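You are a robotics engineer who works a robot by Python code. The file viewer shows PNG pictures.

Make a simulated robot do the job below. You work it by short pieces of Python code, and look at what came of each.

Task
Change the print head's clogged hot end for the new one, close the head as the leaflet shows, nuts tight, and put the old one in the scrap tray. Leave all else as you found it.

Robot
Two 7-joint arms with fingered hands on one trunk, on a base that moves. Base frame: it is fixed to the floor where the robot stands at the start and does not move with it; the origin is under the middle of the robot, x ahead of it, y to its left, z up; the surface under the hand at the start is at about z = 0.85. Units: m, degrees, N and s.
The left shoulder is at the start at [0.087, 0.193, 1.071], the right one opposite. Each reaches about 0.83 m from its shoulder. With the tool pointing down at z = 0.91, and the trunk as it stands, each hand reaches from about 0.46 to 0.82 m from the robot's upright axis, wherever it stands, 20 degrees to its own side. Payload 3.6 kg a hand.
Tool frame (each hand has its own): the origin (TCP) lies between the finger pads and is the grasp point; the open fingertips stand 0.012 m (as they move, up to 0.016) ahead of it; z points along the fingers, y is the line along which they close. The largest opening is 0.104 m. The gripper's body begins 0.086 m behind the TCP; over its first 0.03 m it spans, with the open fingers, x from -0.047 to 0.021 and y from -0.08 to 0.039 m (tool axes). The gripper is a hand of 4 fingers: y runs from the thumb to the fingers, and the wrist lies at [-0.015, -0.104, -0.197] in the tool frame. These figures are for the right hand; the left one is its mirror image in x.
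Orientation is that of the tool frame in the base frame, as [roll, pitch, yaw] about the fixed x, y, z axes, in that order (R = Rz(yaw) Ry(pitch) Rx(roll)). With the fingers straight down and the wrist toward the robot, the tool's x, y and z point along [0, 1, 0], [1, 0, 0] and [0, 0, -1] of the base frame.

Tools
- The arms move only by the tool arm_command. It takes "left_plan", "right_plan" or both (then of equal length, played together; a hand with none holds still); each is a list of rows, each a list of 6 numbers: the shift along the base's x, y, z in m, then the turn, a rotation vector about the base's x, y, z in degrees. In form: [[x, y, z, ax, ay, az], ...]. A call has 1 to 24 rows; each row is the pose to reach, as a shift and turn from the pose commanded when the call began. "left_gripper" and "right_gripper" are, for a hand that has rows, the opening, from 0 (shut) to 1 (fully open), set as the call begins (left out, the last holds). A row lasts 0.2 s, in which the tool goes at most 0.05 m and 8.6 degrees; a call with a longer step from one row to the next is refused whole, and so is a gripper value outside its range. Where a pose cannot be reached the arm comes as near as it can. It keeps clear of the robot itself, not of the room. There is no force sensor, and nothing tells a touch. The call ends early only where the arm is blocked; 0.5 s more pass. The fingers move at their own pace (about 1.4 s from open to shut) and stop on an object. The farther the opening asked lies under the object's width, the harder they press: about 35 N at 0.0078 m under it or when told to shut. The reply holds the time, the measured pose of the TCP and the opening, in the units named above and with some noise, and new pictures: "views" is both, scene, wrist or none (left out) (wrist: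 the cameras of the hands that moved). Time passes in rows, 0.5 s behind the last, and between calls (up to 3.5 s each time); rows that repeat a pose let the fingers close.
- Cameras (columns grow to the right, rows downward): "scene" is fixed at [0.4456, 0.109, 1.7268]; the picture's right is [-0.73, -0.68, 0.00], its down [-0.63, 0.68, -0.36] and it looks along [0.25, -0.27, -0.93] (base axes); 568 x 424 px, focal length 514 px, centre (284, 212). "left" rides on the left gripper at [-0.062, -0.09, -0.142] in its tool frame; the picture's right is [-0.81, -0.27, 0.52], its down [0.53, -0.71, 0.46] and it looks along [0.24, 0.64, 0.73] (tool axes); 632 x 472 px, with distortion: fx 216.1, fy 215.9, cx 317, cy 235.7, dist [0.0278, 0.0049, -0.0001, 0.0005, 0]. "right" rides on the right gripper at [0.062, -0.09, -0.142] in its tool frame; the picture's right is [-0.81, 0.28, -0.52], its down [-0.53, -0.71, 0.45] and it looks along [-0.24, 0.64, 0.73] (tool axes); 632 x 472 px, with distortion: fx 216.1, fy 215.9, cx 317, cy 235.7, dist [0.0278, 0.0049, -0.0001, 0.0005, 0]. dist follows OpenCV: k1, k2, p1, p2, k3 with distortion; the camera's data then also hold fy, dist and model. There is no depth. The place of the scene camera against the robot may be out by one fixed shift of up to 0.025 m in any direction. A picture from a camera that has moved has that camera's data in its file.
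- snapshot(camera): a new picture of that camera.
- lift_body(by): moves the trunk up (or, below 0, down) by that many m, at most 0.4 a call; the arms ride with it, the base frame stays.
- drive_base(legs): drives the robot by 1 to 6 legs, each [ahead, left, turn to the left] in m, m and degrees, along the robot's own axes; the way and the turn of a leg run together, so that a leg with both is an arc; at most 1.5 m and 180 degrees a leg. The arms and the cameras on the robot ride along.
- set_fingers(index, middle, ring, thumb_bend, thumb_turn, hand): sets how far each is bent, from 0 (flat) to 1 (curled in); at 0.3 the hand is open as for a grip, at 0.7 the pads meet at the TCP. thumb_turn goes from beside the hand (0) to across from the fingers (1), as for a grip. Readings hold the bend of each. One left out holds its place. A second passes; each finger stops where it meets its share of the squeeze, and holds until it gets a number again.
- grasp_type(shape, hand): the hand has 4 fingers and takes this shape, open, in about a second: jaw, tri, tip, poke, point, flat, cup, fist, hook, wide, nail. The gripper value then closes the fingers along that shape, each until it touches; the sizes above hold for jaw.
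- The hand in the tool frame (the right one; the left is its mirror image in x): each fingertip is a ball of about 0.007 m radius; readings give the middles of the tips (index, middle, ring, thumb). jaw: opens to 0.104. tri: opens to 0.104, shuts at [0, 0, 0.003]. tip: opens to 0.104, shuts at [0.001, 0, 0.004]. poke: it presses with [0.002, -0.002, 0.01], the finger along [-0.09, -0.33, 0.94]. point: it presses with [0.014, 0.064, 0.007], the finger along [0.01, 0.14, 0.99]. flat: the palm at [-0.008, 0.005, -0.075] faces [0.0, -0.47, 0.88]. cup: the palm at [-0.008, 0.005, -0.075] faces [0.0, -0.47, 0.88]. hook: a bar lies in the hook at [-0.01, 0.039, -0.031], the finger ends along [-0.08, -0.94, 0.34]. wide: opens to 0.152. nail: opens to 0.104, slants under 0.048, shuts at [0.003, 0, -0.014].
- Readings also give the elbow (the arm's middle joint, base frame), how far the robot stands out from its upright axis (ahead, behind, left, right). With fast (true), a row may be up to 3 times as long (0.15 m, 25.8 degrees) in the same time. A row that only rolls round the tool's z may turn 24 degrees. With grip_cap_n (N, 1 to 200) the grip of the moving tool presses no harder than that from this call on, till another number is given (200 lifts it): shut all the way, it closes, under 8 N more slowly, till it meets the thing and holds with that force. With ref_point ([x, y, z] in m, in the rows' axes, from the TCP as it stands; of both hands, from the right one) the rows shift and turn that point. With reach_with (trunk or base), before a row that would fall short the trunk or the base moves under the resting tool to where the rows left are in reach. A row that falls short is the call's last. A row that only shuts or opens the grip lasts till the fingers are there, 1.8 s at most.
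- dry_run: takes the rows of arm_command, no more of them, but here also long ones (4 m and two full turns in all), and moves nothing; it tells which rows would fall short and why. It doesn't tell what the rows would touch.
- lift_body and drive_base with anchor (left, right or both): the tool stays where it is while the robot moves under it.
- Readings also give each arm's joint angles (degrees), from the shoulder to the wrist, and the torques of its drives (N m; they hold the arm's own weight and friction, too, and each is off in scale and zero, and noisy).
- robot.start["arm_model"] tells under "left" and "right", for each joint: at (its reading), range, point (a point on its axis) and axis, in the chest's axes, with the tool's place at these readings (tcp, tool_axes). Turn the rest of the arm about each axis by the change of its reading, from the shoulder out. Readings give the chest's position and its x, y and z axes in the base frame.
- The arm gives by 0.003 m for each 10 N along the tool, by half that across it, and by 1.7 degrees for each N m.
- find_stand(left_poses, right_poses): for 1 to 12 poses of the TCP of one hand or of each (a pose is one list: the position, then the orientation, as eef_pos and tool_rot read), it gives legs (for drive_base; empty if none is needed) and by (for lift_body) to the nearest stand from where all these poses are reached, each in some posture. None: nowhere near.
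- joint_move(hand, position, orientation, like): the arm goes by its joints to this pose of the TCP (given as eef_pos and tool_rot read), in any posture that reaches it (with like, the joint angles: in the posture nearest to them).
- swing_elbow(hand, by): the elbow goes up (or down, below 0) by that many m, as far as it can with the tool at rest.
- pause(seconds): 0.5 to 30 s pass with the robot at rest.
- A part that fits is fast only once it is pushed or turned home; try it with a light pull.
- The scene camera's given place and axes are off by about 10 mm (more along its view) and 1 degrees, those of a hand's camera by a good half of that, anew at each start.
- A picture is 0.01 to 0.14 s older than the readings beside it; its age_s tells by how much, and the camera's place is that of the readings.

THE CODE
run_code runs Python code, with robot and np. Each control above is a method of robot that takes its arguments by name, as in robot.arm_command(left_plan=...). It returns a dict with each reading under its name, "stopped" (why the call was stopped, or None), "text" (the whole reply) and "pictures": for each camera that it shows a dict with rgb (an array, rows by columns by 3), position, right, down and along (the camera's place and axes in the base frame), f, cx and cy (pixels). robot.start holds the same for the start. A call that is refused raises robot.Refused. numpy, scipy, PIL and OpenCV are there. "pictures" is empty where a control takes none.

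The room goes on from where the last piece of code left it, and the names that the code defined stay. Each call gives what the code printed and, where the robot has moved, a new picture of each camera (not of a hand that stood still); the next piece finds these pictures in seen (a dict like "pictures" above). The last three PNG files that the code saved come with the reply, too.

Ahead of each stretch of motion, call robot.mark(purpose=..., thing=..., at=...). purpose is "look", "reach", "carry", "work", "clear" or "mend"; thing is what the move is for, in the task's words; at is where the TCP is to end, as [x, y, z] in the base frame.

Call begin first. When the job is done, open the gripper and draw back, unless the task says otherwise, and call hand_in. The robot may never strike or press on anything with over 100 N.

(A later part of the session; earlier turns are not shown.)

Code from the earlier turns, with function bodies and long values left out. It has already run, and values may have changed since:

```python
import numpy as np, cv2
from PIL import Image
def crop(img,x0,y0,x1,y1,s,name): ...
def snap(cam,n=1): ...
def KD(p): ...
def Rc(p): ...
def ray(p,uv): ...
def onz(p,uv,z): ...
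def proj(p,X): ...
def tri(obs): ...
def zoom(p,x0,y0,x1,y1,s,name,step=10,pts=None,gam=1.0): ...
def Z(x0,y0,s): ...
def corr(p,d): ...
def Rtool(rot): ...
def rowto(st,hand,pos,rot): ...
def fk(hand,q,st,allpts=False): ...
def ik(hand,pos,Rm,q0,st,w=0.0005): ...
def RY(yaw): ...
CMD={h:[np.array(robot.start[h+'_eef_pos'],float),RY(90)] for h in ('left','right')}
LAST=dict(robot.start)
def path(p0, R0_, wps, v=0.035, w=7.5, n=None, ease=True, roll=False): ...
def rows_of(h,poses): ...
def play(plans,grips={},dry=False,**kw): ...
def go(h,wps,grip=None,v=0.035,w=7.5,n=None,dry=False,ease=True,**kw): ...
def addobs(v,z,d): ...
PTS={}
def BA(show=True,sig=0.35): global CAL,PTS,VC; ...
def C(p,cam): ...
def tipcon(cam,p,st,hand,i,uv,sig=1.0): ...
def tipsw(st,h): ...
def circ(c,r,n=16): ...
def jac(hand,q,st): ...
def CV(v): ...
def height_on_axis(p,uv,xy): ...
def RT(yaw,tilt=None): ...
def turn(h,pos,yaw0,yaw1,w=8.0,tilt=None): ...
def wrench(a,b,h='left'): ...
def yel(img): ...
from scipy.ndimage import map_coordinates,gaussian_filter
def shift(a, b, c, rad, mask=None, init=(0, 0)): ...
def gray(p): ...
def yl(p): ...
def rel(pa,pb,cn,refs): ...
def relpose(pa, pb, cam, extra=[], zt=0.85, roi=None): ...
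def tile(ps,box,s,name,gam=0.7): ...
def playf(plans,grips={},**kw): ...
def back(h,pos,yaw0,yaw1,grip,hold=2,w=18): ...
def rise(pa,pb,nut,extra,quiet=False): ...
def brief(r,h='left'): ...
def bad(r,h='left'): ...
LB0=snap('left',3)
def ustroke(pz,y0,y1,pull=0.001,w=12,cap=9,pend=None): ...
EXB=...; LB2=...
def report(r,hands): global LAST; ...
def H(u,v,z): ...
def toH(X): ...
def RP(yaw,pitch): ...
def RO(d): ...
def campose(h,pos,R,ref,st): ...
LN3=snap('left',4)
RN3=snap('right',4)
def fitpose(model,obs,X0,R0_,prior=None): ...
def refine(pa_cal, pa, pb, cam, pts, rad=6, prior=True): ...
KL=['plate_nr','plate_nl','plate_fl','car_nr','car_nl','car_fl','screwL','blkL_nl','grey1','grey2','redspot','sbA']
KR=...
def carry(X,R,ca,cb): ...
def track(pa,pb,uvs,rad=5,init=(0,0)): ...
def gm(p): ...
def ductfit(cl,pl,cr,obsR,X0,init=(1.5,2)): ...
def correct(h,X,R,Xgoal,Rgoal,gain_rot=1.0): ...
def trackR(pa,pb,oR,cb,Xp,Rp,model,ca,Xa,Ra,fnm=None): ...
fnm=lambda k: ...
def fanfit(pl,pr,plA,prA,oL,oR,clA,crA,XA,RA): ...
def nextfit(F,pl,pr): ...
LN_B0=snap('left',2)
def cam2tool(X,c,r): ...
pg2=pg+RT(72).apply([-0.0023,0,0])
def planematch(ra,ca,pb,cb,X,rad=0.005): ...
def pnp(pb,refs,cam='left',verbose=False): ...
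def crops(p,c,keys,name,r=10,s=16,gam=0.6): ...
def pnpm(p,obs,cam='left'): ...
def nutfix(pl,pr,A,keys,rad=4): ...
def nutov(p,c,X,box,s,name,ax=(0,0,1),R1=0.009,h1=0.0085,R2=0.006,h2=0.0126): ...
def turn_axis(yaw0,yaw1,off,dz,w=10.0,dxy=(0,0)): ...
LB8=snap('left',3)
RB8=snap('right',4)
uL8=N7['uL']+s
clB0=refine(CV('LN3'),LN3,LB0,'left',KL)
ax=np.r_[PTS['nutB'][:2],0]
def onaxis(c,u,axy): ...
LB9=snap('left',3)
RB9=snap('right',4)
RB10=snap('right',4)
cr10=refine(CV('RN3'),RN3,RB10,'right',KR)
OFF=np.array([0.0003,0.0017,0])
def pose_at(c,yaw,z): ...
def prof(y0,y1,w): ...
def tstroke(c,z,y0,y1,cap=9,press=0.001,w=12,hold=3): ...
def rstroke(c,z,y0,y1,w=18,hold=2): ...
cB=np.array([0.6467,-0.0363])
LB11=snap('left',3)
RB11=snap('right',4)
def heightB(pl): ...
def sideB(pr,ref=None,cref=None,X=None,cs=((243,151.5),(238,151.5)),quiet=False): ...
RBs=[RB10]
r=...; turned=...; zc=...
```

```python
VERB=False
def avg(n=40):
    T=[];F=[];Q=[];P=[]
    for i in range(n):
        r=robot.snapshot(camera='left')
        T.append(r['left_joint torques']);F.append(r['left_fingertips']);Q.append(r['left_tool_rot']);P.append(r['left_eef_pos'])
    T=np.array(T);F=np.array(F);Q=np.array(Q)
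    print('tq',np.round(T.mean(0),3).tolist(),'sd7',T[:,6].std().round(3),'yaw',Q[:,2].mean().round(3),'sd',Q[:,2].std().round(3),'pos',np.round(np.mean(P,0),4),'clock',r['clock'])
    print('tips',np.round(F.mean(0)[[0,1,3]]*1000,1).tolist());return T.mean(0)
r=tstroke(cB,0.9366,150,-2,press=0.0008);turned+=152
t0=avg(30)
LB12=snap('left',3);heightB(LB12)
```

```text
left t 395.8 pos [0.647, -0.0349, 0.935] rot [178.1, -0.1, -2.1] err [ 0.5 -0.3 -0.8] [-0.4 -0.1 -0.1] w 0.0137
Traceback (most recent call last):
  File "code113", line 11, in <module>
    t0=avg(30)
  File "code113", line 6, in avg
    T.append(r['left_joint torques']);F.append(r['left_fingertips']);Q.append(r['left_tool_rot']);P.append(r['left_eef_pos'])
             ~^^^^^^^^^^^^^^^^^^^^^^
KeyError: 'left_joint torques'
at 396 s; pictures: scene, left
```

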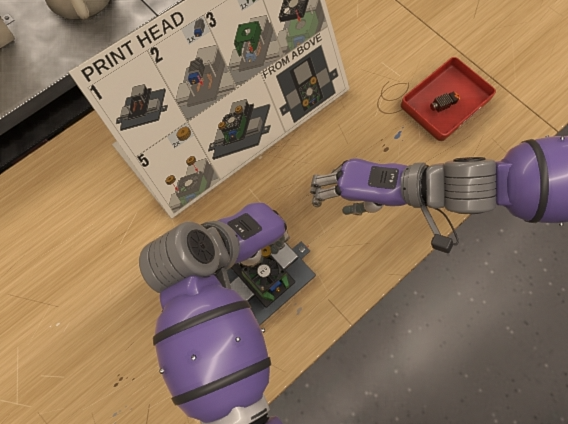

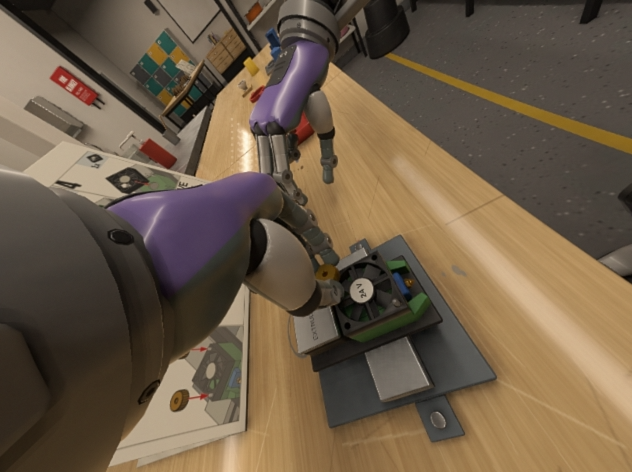

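```python
print(LAST['left_joint torques'],LAST['left_fingertips'],turned)
LB12=snap('left',4);heightB(LB12)
s,q=shift(gray(LB8),gray(LB0),uL8,6,init=(2,0.3));print('orig',np.round(uL8+s,2),q,onaxis(clB0,uL8+s,ax))
rise(LB0,LB12,'nutB',EXB)
tile([LB0,LB12],(300,247,355,302),13,'a.png')
d=robot.dry_run(left_plan=[[0,0,0,0,0,0]]);print(d.keys())
```

```text
[20.04, -0.43, 2.79, -1.54, 0.29, 0.66, 0.08] [[-0.0089, 0.0132, 0.0038], [0.0091, 0.0128, 0.0022], [0.0262, -0.0044, -0.0667], [-0.001, -0.0142, 0.0025]] 1450
left n 9 of 12 med px 0.25 [ 0.62 -0.61 -1.38 -0.06 -0.06 -0.02]
hole px [323.87 273.87] 0.35 z (np.float64(935.28), array([ 0.32, -0.46]))
orig [325.34 273.55] 0.1455572 (np.float64(934.83), array([ 0.24, -0.34]))
n 22 med 0.189 [-1.38 -3.04 -0.14 -0.3   0.24  0.03]
   outline rise mm 1.13 side px 1.23 0.8
   hole rise mm 1.53 side px 0.1 0.42
dict_keys(['stopped', 'text', 'every row is in reach', 'left fingertips at the last pose, as now bent (base frame)', 'pictures'])
at 396 s; pictures: scene, a.png
```

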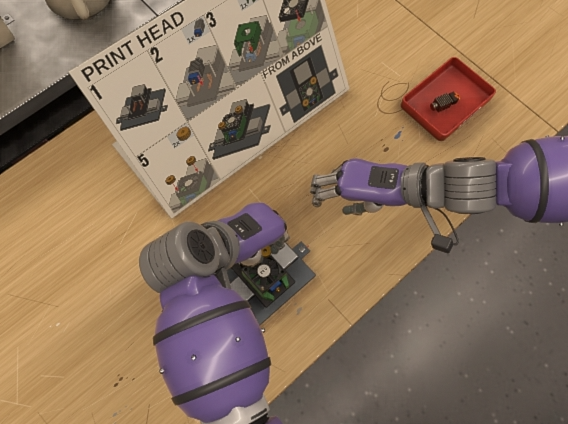

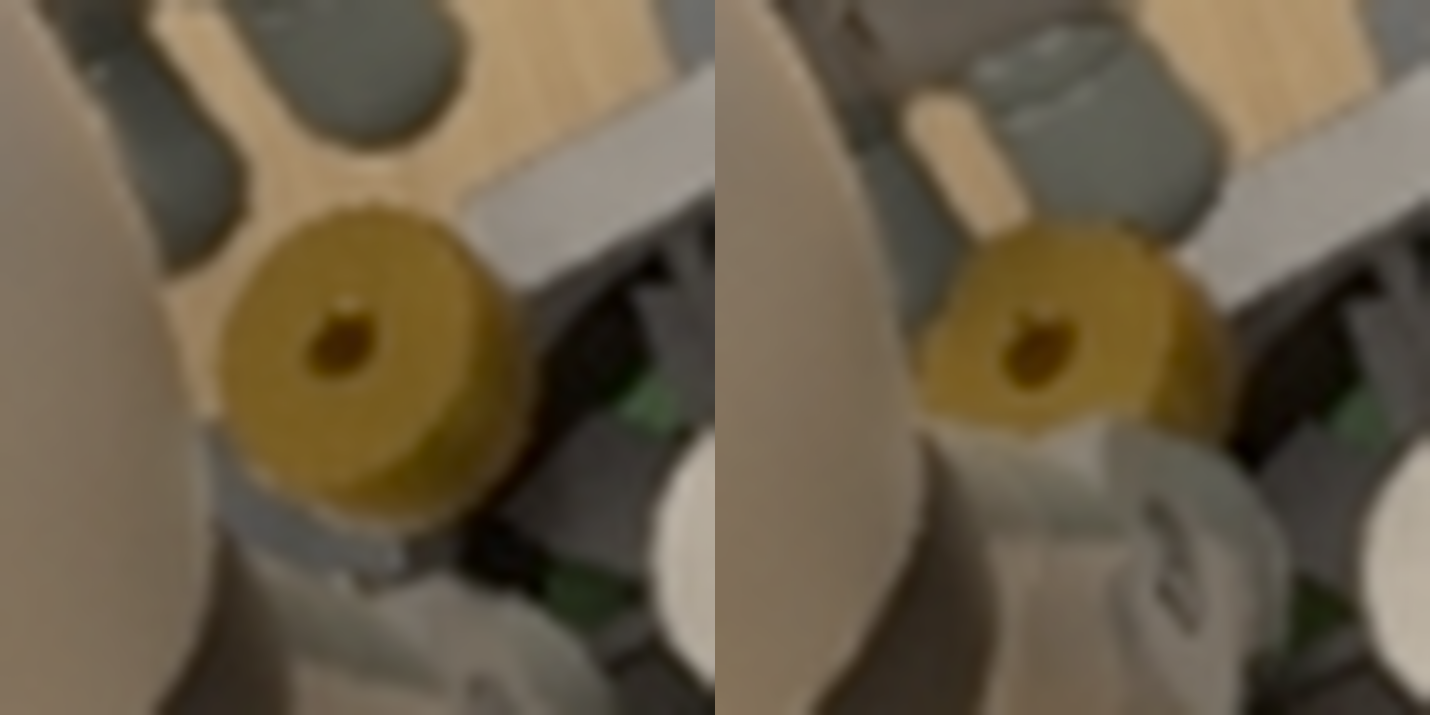

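```python
r=rstroke(cB,0.9366,-2,150);RBs.append(snap('right',8));sideB(RBs[-1])
import matplotlib
```

```text
left t 399.4 pos [0.6459, -0.0386, 0.9352] rot [178.6, -0.1, 150.2] err [-0.2 -0.7 -1.4] [-0.   0.1  0.2] w 0.0302
right n 11 of 14 med px 0.04 [-0.28 -0.02 -0.48 -0.01 -0.03 -0.02]
  dz,side,q [(-2.65, 0.35, 0.29), (-2.83, 0.61, 0.43)]
Traceback (most recent call last):
  File "code115", line 2, in <module>
    import matplotlib
ModuleNotFoundError: No module named 'matplotlib'
at 399 s; pictures: scene, left
```

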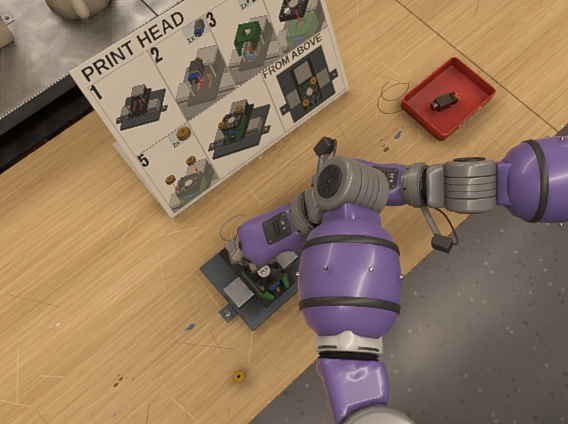

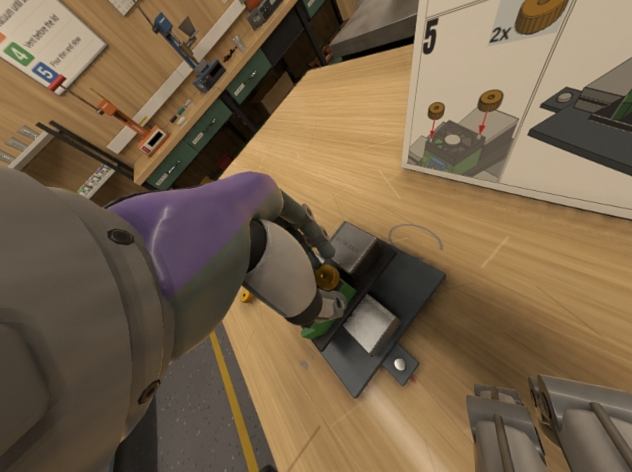

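```python
def unroll(pr,axy,angs,zs,R1=0.0092,c=None):
    c=c or refine(CV('RN3'),RN3,pr,'right',KR);d=c['position'][:2]-axy[:2];a0=np.arctan2(d[1],d[0])
    A,Zs=np.meshgrid(a0+np.radians(angs),zs);P=np.c_[axy[0]+R1*np.cos(A).ravel(),axy[1]+R1*np.sin(A).ravel(),Zs.ravel()]
    u=proj(c,P);im=pr['rgb'].astype(float)
    return np.stack([map_coordinates(im[...,k],u.T[::-1],order=3).reshape(A.shape) for k in range(3)],-1)
import io,contextlib
def quiet(f,*a,**k):
    with contextlib.redirect_stdout(io.StringIO()): return f(*a,**k)
zs=np.arange(0.942,0.919,-0.00005);angs=np.arange(-80,20,1.0)
U=[quiet(unroll,p,ax,angs,zs) for p in RBs]
im=np.hstack([np.pad(u,((0,0),(0,4),(0,0))) for u in U]);im=(255*(np.clip(im,0,255)/255)**0.6).astype(np.uint8).copy()
for z_ in np.arange(920,942,2): y=int((0.942-z_/1000)/0.00005);cv2.line(im,(0,y),(6,y),(0,255,255));cv2.putText(im,str(z_),(8,y+3),0,0.3,(0,255,255))
Image.fromarray(cv2.resize(im,None,fx=1.7,fy=1.7)).save('b.png')
```

```text
at 399 s; pictures: b.png
```

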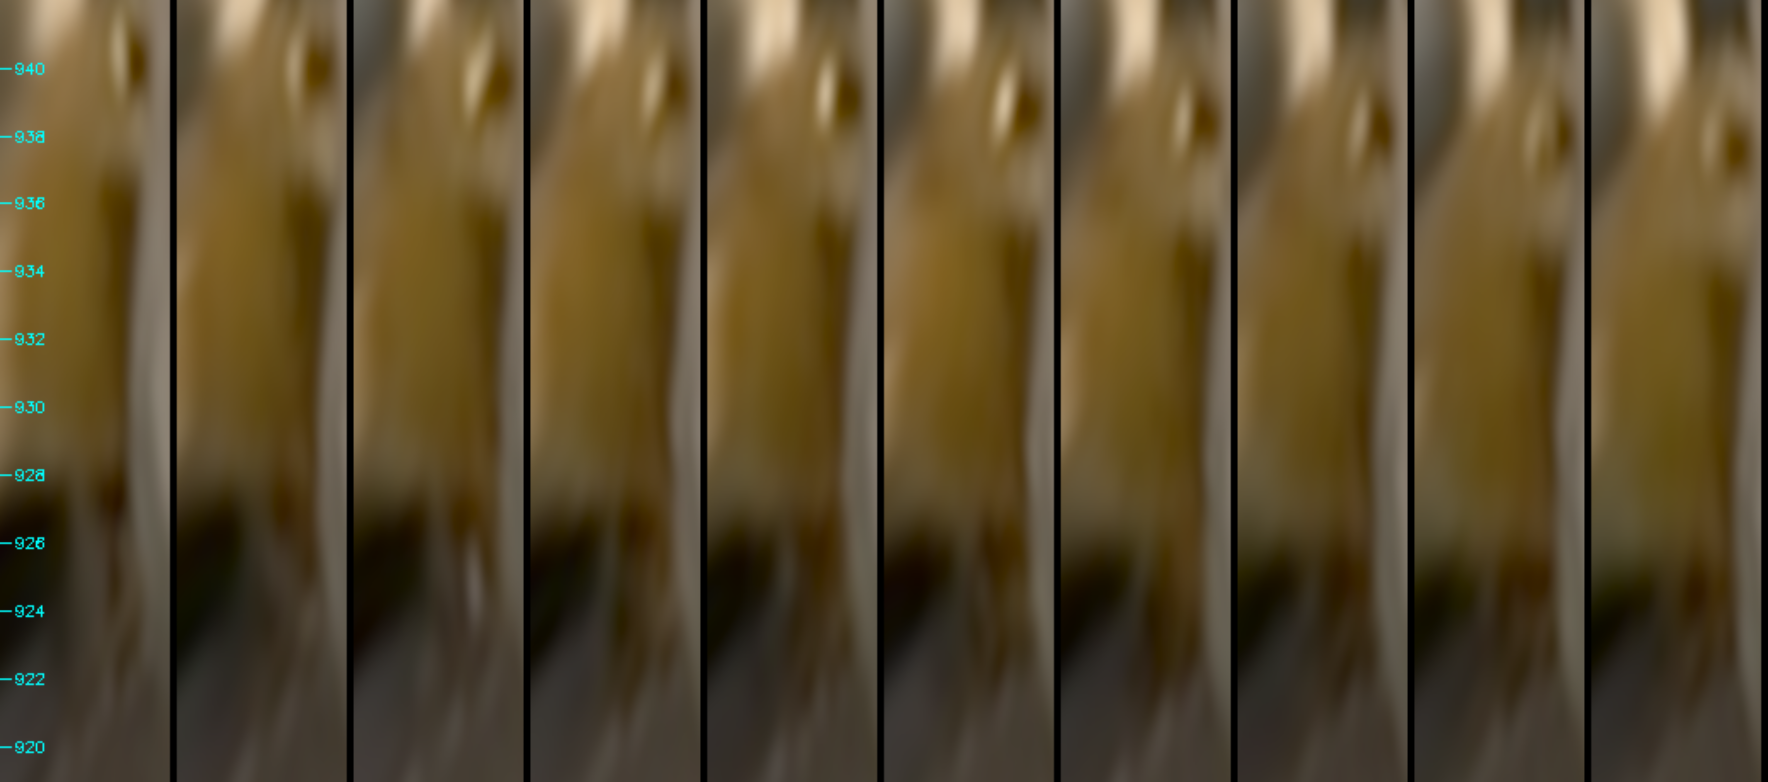

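```python
from scipy.ndimage import gaussian_filter1d
def edge(u,c0,c1,z0,z1,zs=zs):
    pr=u[:,c0:c1].mean((1,2));g=-np.gradient(gaussian_filter1d(pr,4));m=(zs>z0)&(zs<z1);w=np.clip(g*m-0.4*(g*m).max(),0,None);return round(float((w*zs).sum()/w.sum()*1000),2)
def hts(u): return edge(u,8,38,0.9235,0.9295),edge(u,64,74,0.9325,0.9383)
for u in U: print(hts(u))
r=tstroke(cB,0.9366,150,-2,cap=10,press=0.0006);turned+=152
print(r['left_joint torques'],r['left_fingertips'])
LB13=snap('left',4);heightB(LB13)
tile([LB12,LB13],(300,247,355,302),13,'a.png')
```

```text
(927.98, 937.05)
(927.72, 936.8)
(927.49, 936.54)
(927.13, 936.47)
(926.81, 937.3)
(926.7, 938.04)
(926.28, 936.78)
(926.14, 936.34)
(925.86, 936.09)
(925.52, 935.93)
left t 404.1 pos [0.6464, -0.036, 0.9342] rot [178.2, 0.2, -1.9] err [-0.1 -1.4 -1.8] [-0.3  0.2  0.1] w 0.0138
[18.48, -0.59, 2.42, -1.07, 0.5, -0.68, 0.17] [[-0.0093, 0.0127, 0.004], [0.0092, 0.0131, 0.0031], [0.0256, -0.004, -0.0665], [0.002, -0.0149, 0.0018]]
left n 8 of 12 med px 0.16 [ 0.75  0.24  0.45  0.01 -0.03  0.01]
hole px [324.37 274.9 ] 0.33 z (np.float64(935.03), array([ 0.27, -0.39]))
at 404 s; pictures: scene, left, a.png
```

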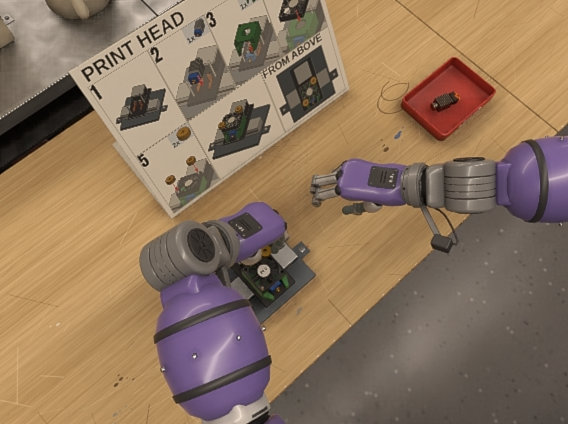

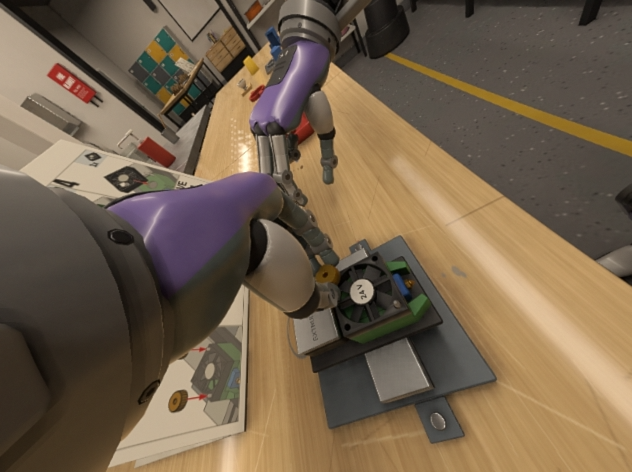

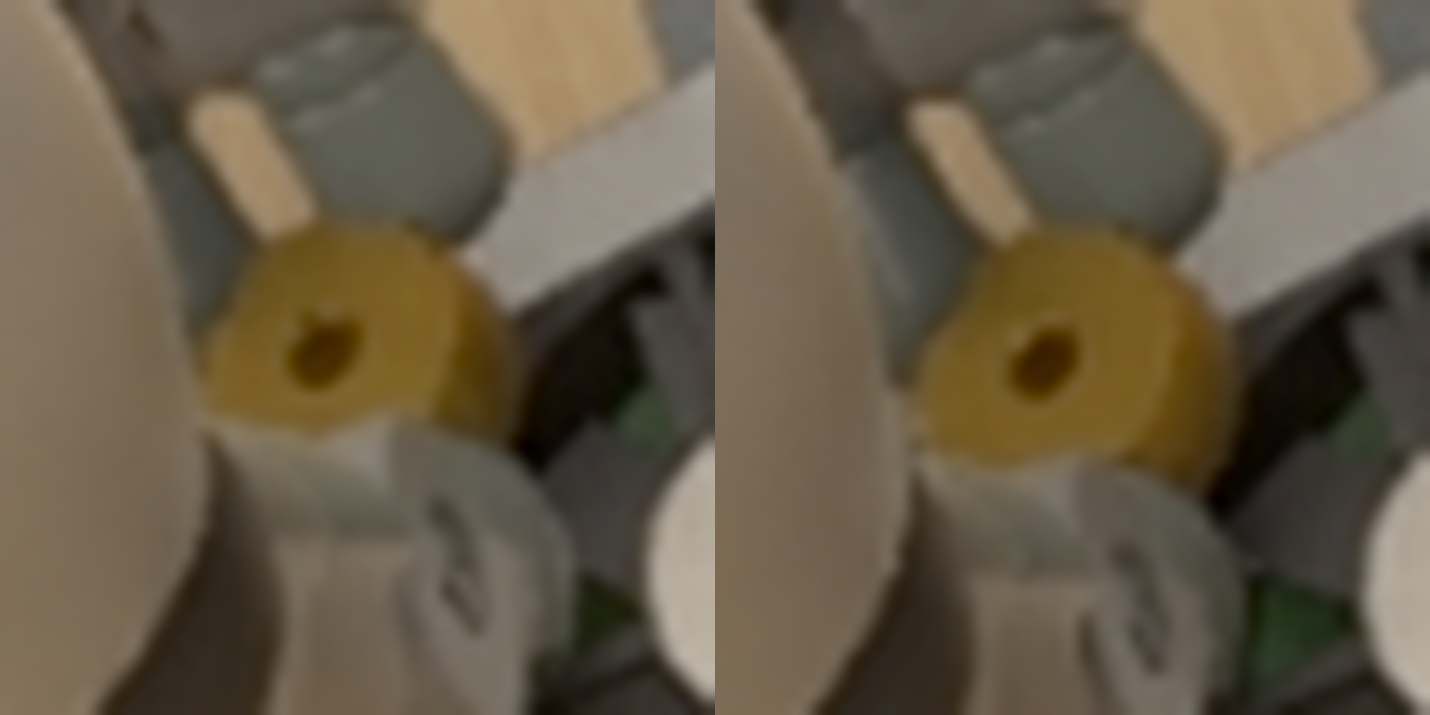

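```python
r=rstroke(cB,0.9366,-2,150);RBs.append(snap('right',8))
U.append(quiet(unroll,RBs[-1],ax,angs,zs));print(hts(U[-1]))
def showU(U,name='b.png'):
    im=np.hstack([np.pad(u,((0,0),(0,4),(0,0))) for u in U]);im=(255*(np.clip(im,0,255)/255)**0.6).astype(np.uint8).copy()
    for z_ in np.arange(920,942,2): y=int((0.942-z_/1000)/0.00005);cv2.line(im,(0,y),(6,y),(0,255,255));cv2.putText(im,str(z_),(8,y+3),0,0.3,(0,255,255))
    Image.fromarray(cv2.resize(im,None,fx=1.7,fy=1.7)).save(name)
showU(U[-5:])
```

```text
left t 407.8 pos [0.6462, -0.0369, 0.9349] rot [178.8, 0.3, 150.0] err [ 0.1  1.  -1.7] [-0.4 -0.1 -0. ] w 0.0304
(925.35, 934.61)
at 408 s; pictures: scene, left, b.png
```

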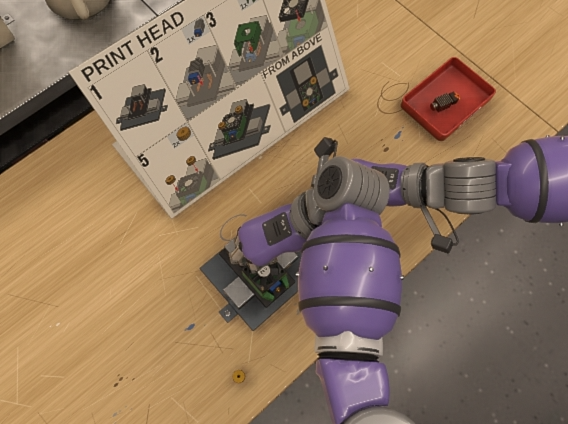

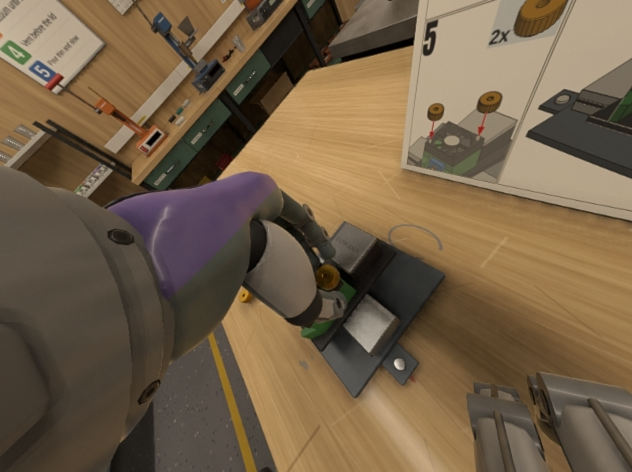

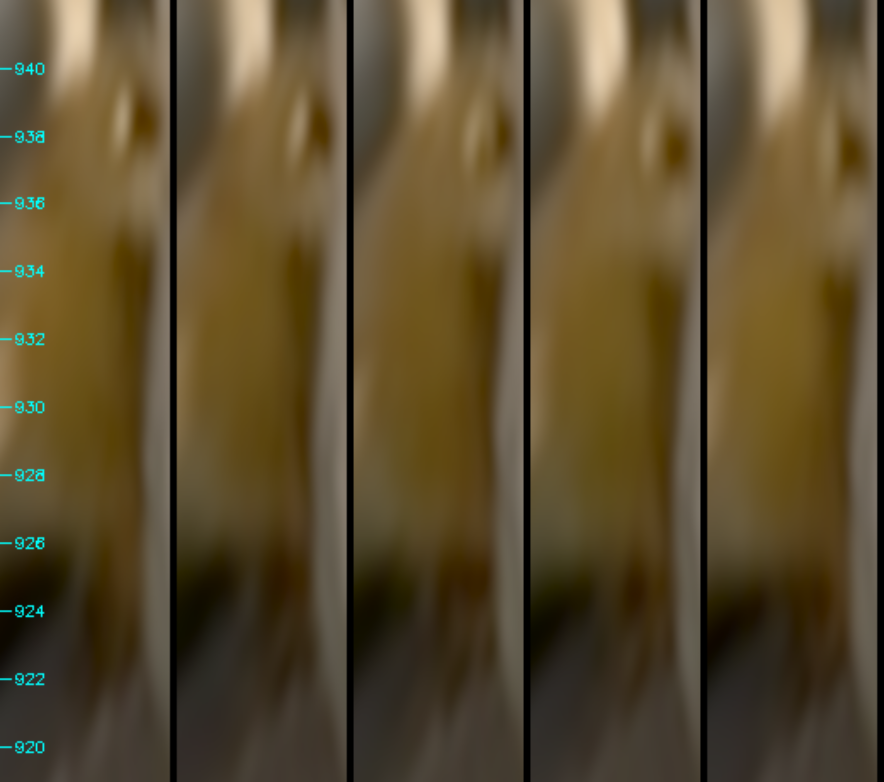

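```python
LB14=snap('left',3)
r=tstroke(cB,0.9362,150,100,cap=13,press=0.0005,w=8,hold=4)
print(r['left_joint torques'],r['left_fingertips'])
LB15=snap('left',4);RB15=snap('right',6)
tile([LB14,LB15],(300,247,355,302),13,'a.png');tile([RBs[-1],RB15],(222,134,268,178),16,'b.png')
```

```text
left t 411.1 pos [0.6436, -0.0373, 0.9347] rot [178.3, -0.2, 100.2] err [-1.5 -0.4 -1. ] [ 0.2 -0.2  0.2] w 0.0141
[18.06, -0.19, 5.71, -2.9, -0.82, 0.28, 0.09] [[-0.0094, 0.0132, 0.0033], [0.0086, 0.0126, 0.0038], [0.0249, -0.0036, -0.0666], [-0.0038, -0.0133, 0.0028]]
at 411 s; pictures: scene, left, a.png, b.png
```

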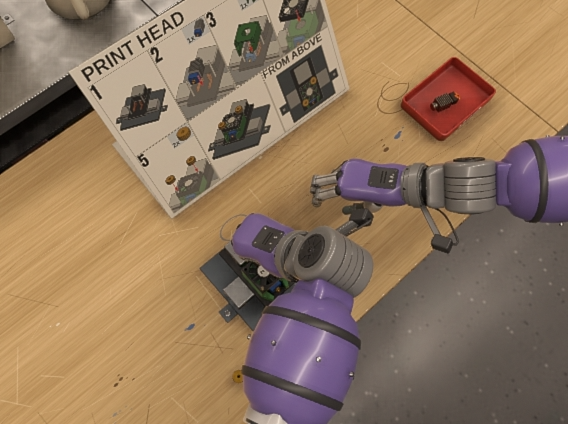

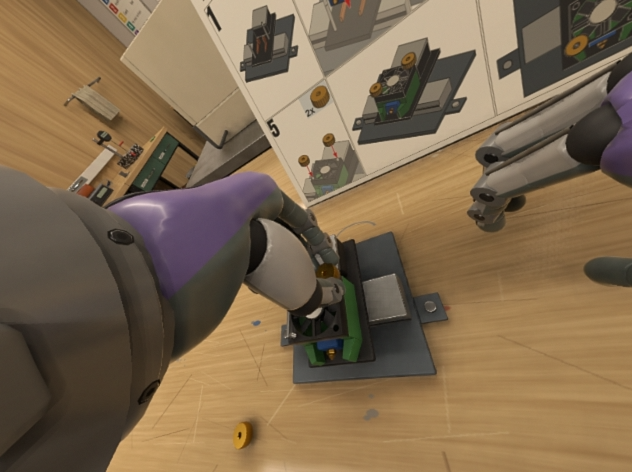

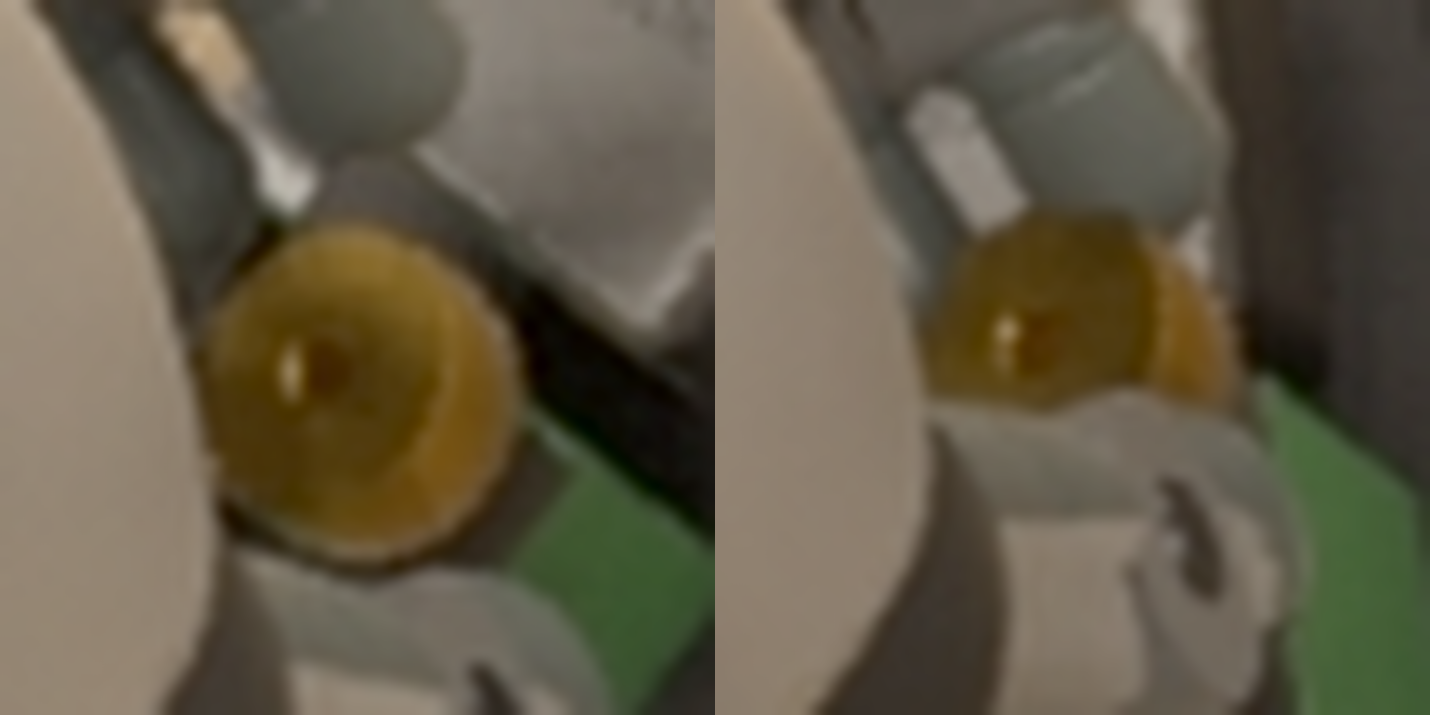

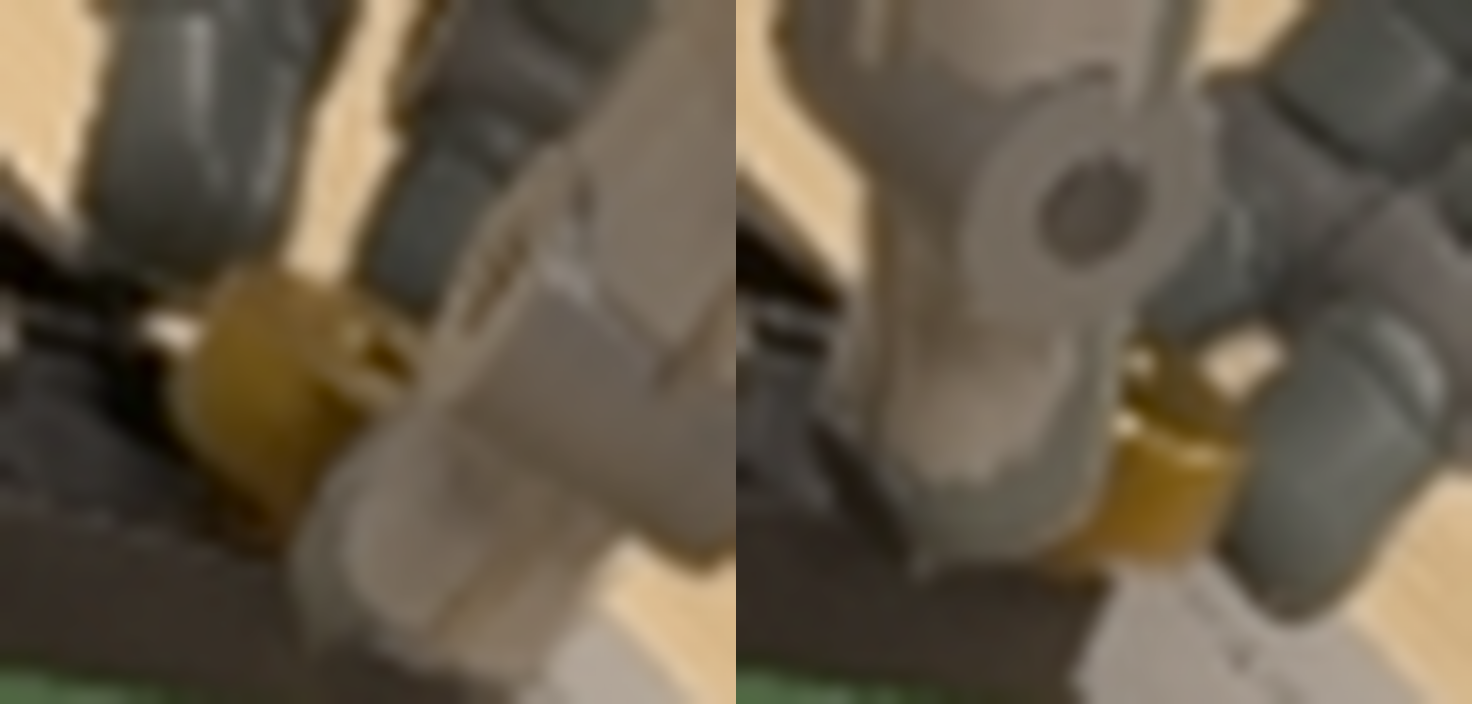

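```python
Ux=[quiet(unroll,p,ax,angs,zs) for p in (RB8,RB9,RB11)]
print([hts(u) for u in Ux],[edge(u,8,25,0.9235,0.9295) for u in Ux],[edge(u,8,25,0.9235,0.9295) for u in U]);showU(Ux+U[:2])
```

```text
[(927.71, 936.65), (927.86, 936.02), (927.63, 935.41)] [927.84, 927.96, 927.68] [927.98, 927.66, 927.48, 927.16, 926.86, 926.72, 926.27, 926.11, 925.91, 925.48, 925.34]
at 411 s; pictures: b.png
```

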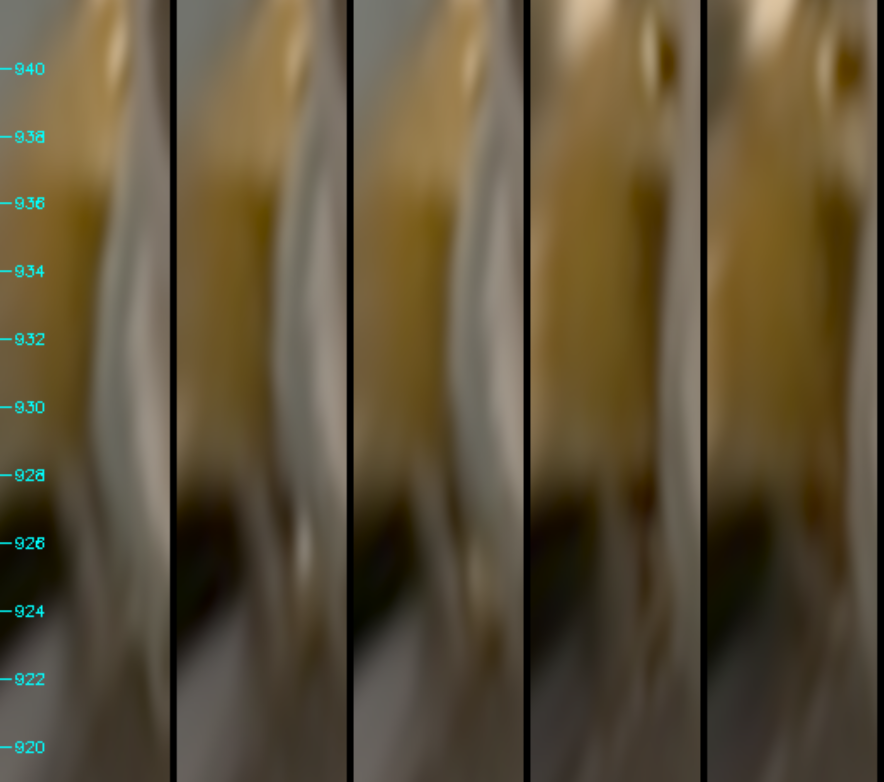

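```python
r=playf({'left':[pose_at(cB,100+f*(50-100),0.9357) for f in prof(100,50,9)]})
print(r['left_joint torques'],r['left_fingertips'])
LB16=snap('left',3);RB16=snap('right',6)
if abs(r['left_fingertips'][3][0])<0.0055 and r['left_grip_width']>0.010 and not bad(r):
    r=playf({'left':[pose_at(cB,50+f*(-2-50),0.9357) for f in prof(50,-2,9)]})
    print(r['left_joint torques'],r['left_fingertips'])
    LB17=snap('left',4);RB17=snap('right',8);heightB(LB17)
    u=quiet(unroll,RB17,ax,angs,zs);print(edge(u,8,25,0.9235,0.9295))
    tile([LB15,LB16,LB17],(300,247,355,302),11,'a.png');tile([RB16,RB17],(222,134,268,178),16,'b.png')
else: tile([LB15,LB16],(300,247,355,302),13,'a.png')
```

```text
left t 413.0 pos [0.6456, -0.0333, 0.9343] rot [178.3, -0.1, 50.2] err [ 0.4  2.1 -1.4] [-0.1 -0.2  0.2] w 0.0131
[17.19, -2.58, 6.5, -0.65, 0.64, 0.99, 0.23] [[-0.0087, 0.0134, 0.0048], [0.0089, 0.0115, 0.0026], [0.0249, -0.0036, -0.0666], [0.0018, -0.0126, 0.002]]
left t 414.9 pos [0.6464, -0.0348, 0.9354] rot [178.2, 0.0, -1.7] err [-0.1 -0.2 -0.3] [-0.3  0.   0.3] w 0.0122
[18.48, -1.16, 2.35, -0.02, 0.57, 0.1, 0.14] [[-0.0087, 0.0134, 0.0048], [0.0091, 0.0129, 0.0032], [0.0249, -0.0036, -0.0666], [-0.001, -0.0124, 0.0026]]
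left n 8 of 12 med px 0.2 [0.8  0.22 0.36 0.06 0.02 0.04]
hole px [324.26 273.56] 0.5 z (np.float64(935.08), array([ 0.17, -0.25]))
925.39
at 415 s; pictures: scene, left, a.png, b.png
```

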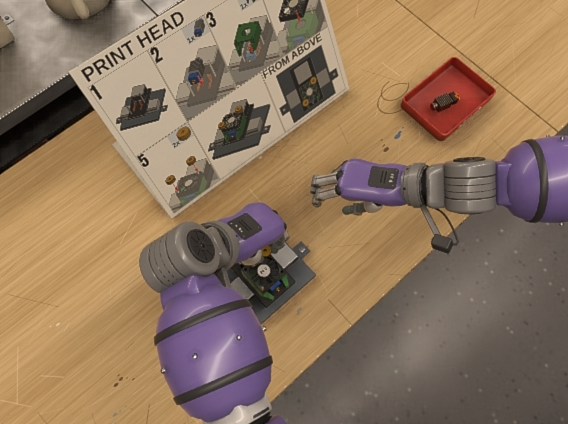

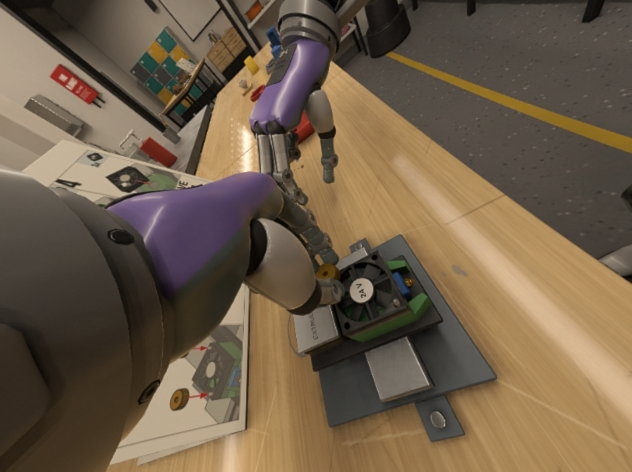

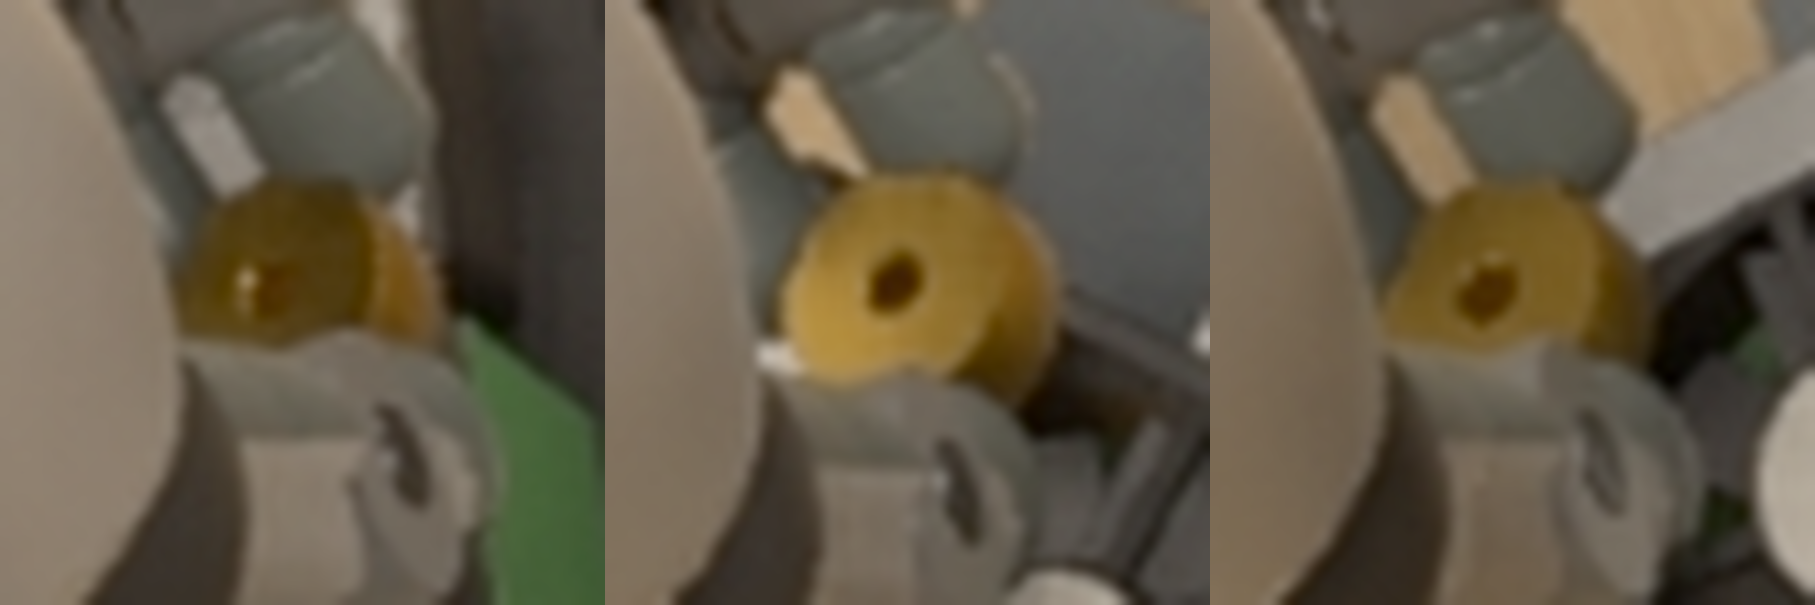

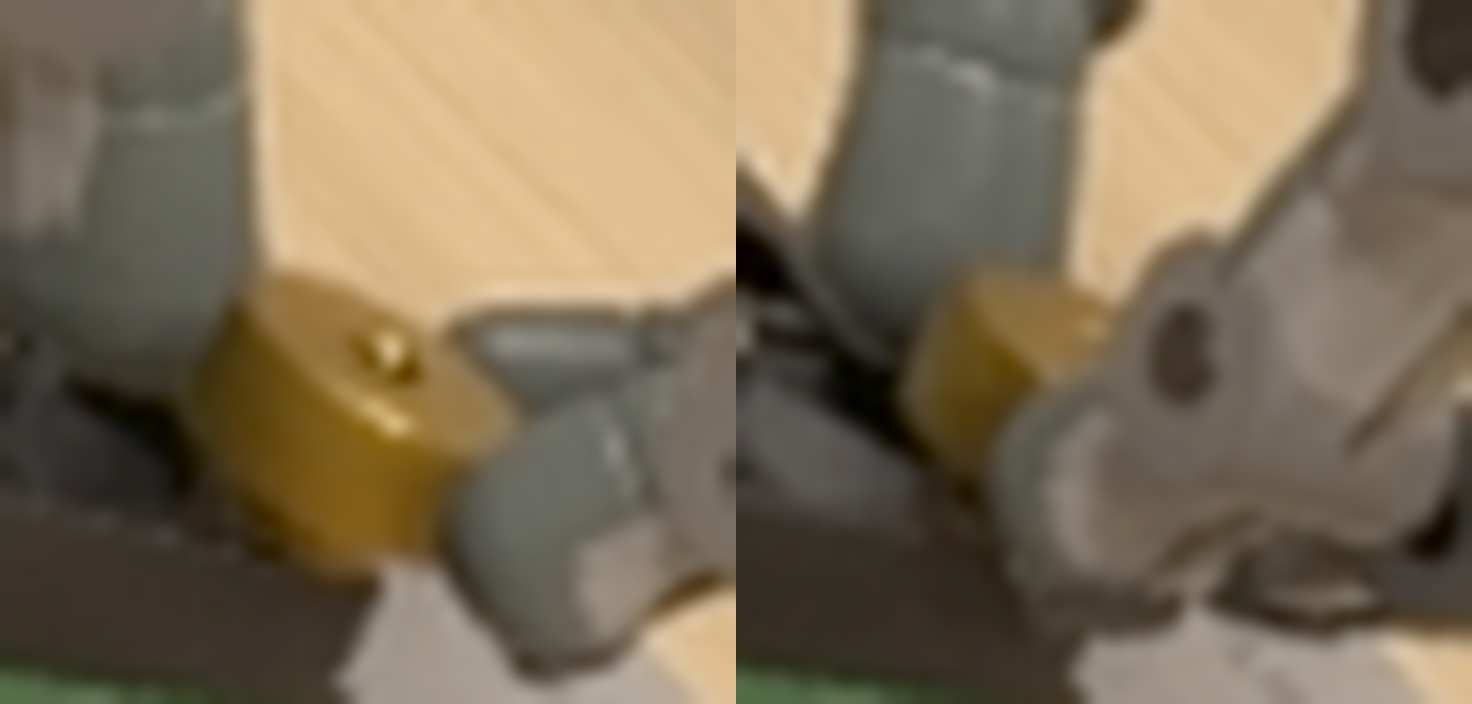

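```python
p,R_=CMD['left']
robot.mark(purpose='clear',thing='nut',at=[0.6475,-0.035,0.957])
pq=np.array([0.6472,-0.035,0.9372])
r=play({'left':[(p,R_),(p,R_),(pq,R_)]},{'left':0.29})
LB18=snap('left',8);RB18=snap('right',8)
u=quiet(unroll,RB18,ax,angs,zs);print(edge(u,8,25,0.9235,0.9295))
EXB3=EXB[:7]+[(H(0.055,0.0,0.908),8),(PTS['ext_nl'],5),(PTS['ext_fl'],5),(PTS['blkR_nr'],5)]
for nm,pb in(('after 1st loosening stroke',LB2),('now',LB18)):
    print(nm);rise(LB0,pb,'nutB',EXB3);rise(LB0,pb,'nutB',EXB)
tile([LB0,LB18],(290,235,400,345),7,'a.png')
```

```text
left t 416.8 pos [0.6481, -0.0352, 0.9364] rot [178.4, 0.0, -1.9] err [ 0.9 -0.2 -0.8] [-0.1  0.   0.1] w 0.0316
925.41
after 1st loosening stroke
n 23 med 0.099 [-0.17 -1.08  0.01  0.02 -0.14  0.19]
   outline rise mm 0.33 side px 0.32 0.14
   hole rise mm 0.18 side px 0.3 0.17
n 23 med 0.089 [-0.62 -0.87  0.28  0.02 -0.03  0.11]
   outline rise mm 0.27 side px 0.13 0.14
   hole rise mm 0.12 side px 0.11 0.17
now
n 22 med 0.074 [-0.49 -1.41  0.21  0.01 -0.06  0.12]
   outline rise mm -0.07 side px 0.1 0.14
   hole rise mm 0.03 side px 0.09 0.15
n 21 med 0.109 [-1.05 -2.09  0.52 -0.14  0.07  0.15]
   outline rise mm 0.39 side px 0.22 0.14
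   hole rise mm 0.49 side px 0.21 0.15
at 417 s; pictures: scene, left, a.png
```

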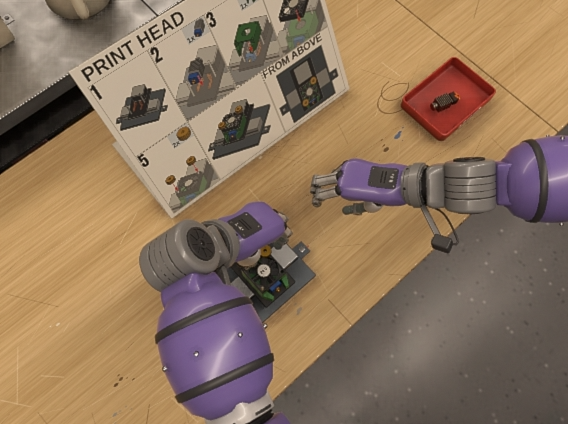

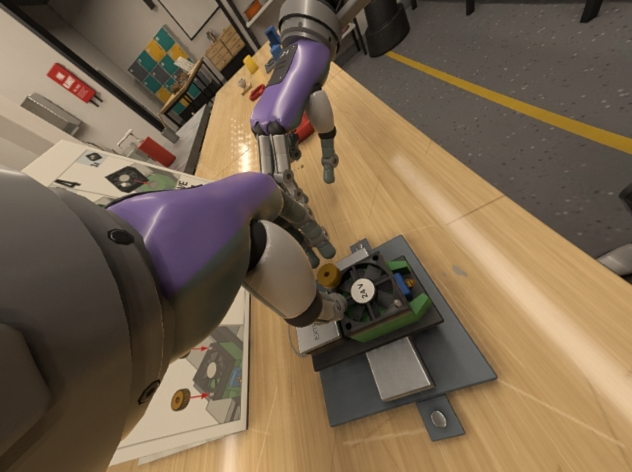

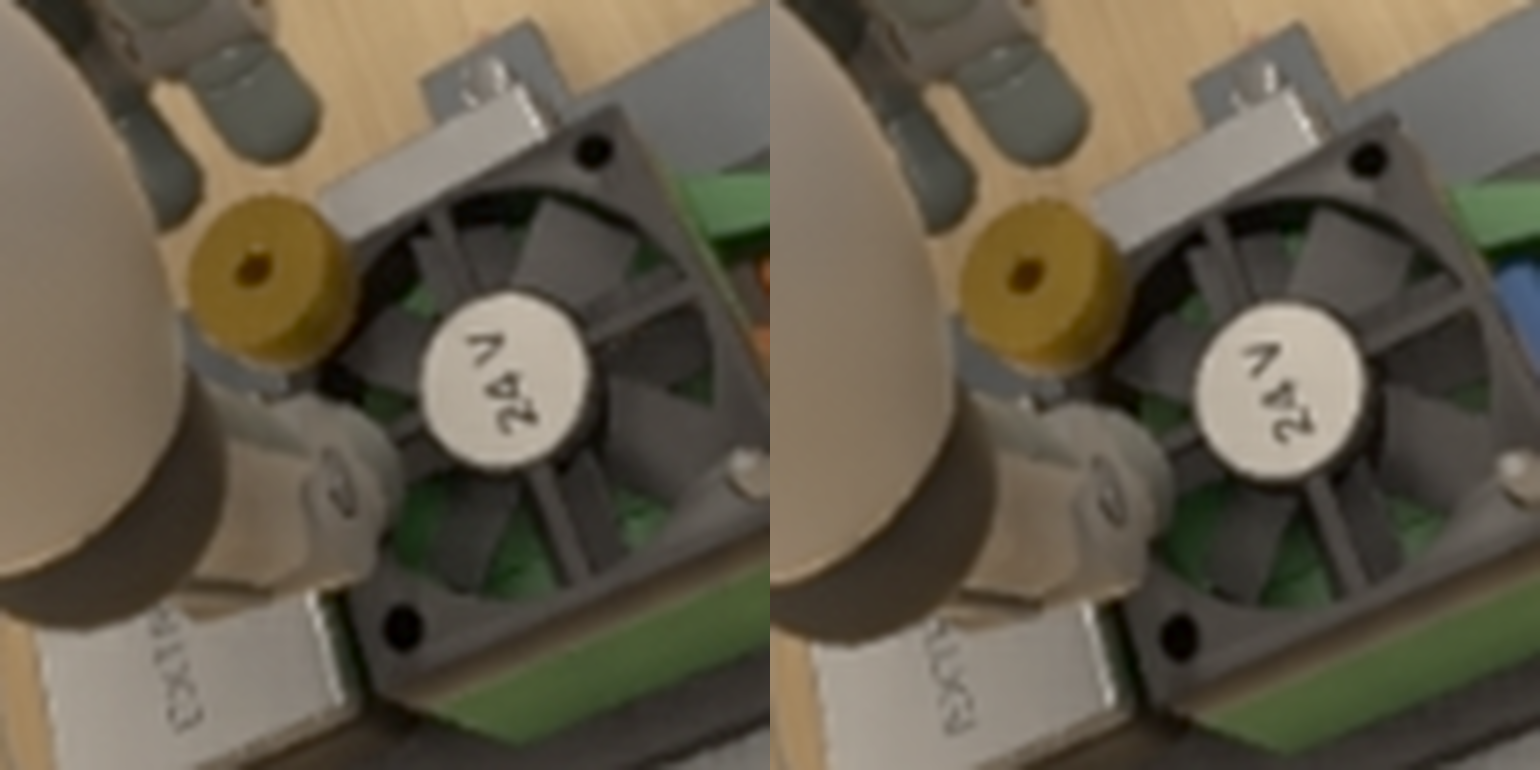

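```python
c=C(LN_B0,'left')
def holepx(p,u0,r=4):
    g=gray(p);x0,y0=int(round(u0[0])),int(round(u0[1]));P=g[y0-r:y0+r+1,x0-r:x0+r+1];w=np.clip((P.min()+0.55*(np.median(P)-P.min()))-P,0,None);ys,xs=np.mgrid[-r:r+1,-r:r+1]
    return np.array([x0+(w*xs).sum()/w.sum(),y0+(w*ys).sum()/w.sum()])
uA=holepx(LN_B0,(391,238));uB=holepx(LN_B0,(342,282));XA_=onz(c,uA,0.8631);XB_=onz(c,uB,0.8631);print(uA,uB,np.round(XA_,4),np.round(XB_,4))
pNA=np.r_[(pg2+XA_-XB_)[:2]+[0,0.0005],0.8642];print(pNA)
robot.mark(purpose='reach',thing='nut',at=pNA.tolist())
p,R_=CMD['left']
r=go('left',[(np.r_[p[:2],0.953],RT(-2)),(np.array([0.635,-0.012,0.966]),RT(10)),(np.array([0.575,0.08,0.945]),RT(52)),(pNA+[0.002,-0.006,0.045],RT(68)),(pNA+[0,0,0.0278],RT(72))],v=0.04,w=8.3)
LN_A0=snap('left',3)
uA=holepx(LN_A0,(342,282));print(uA,uB)
tile([LN_B0,LN_A0],(285,235,385,315),7,'a.png')
```

```text
[391.34074198 237.83434464] [342.51562751 281.80009467] [0.5494 0.1244 0.8631] [0.5541 0.183  0.8631]
[0.54955658 0.12473944 0.8642    ]
left t 419.6 pos [0.55, 0.1235, 0.8911] rot [178.6, 0.2, 72.0] err [ 0.4 -1.2 -0.9] [-0.2  0.2 -0. ] w 0.0309
[340.62292177 284.08780921] [342.51562751 281.80009467]
at 420 s; pictures: scene, left, a.png
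```

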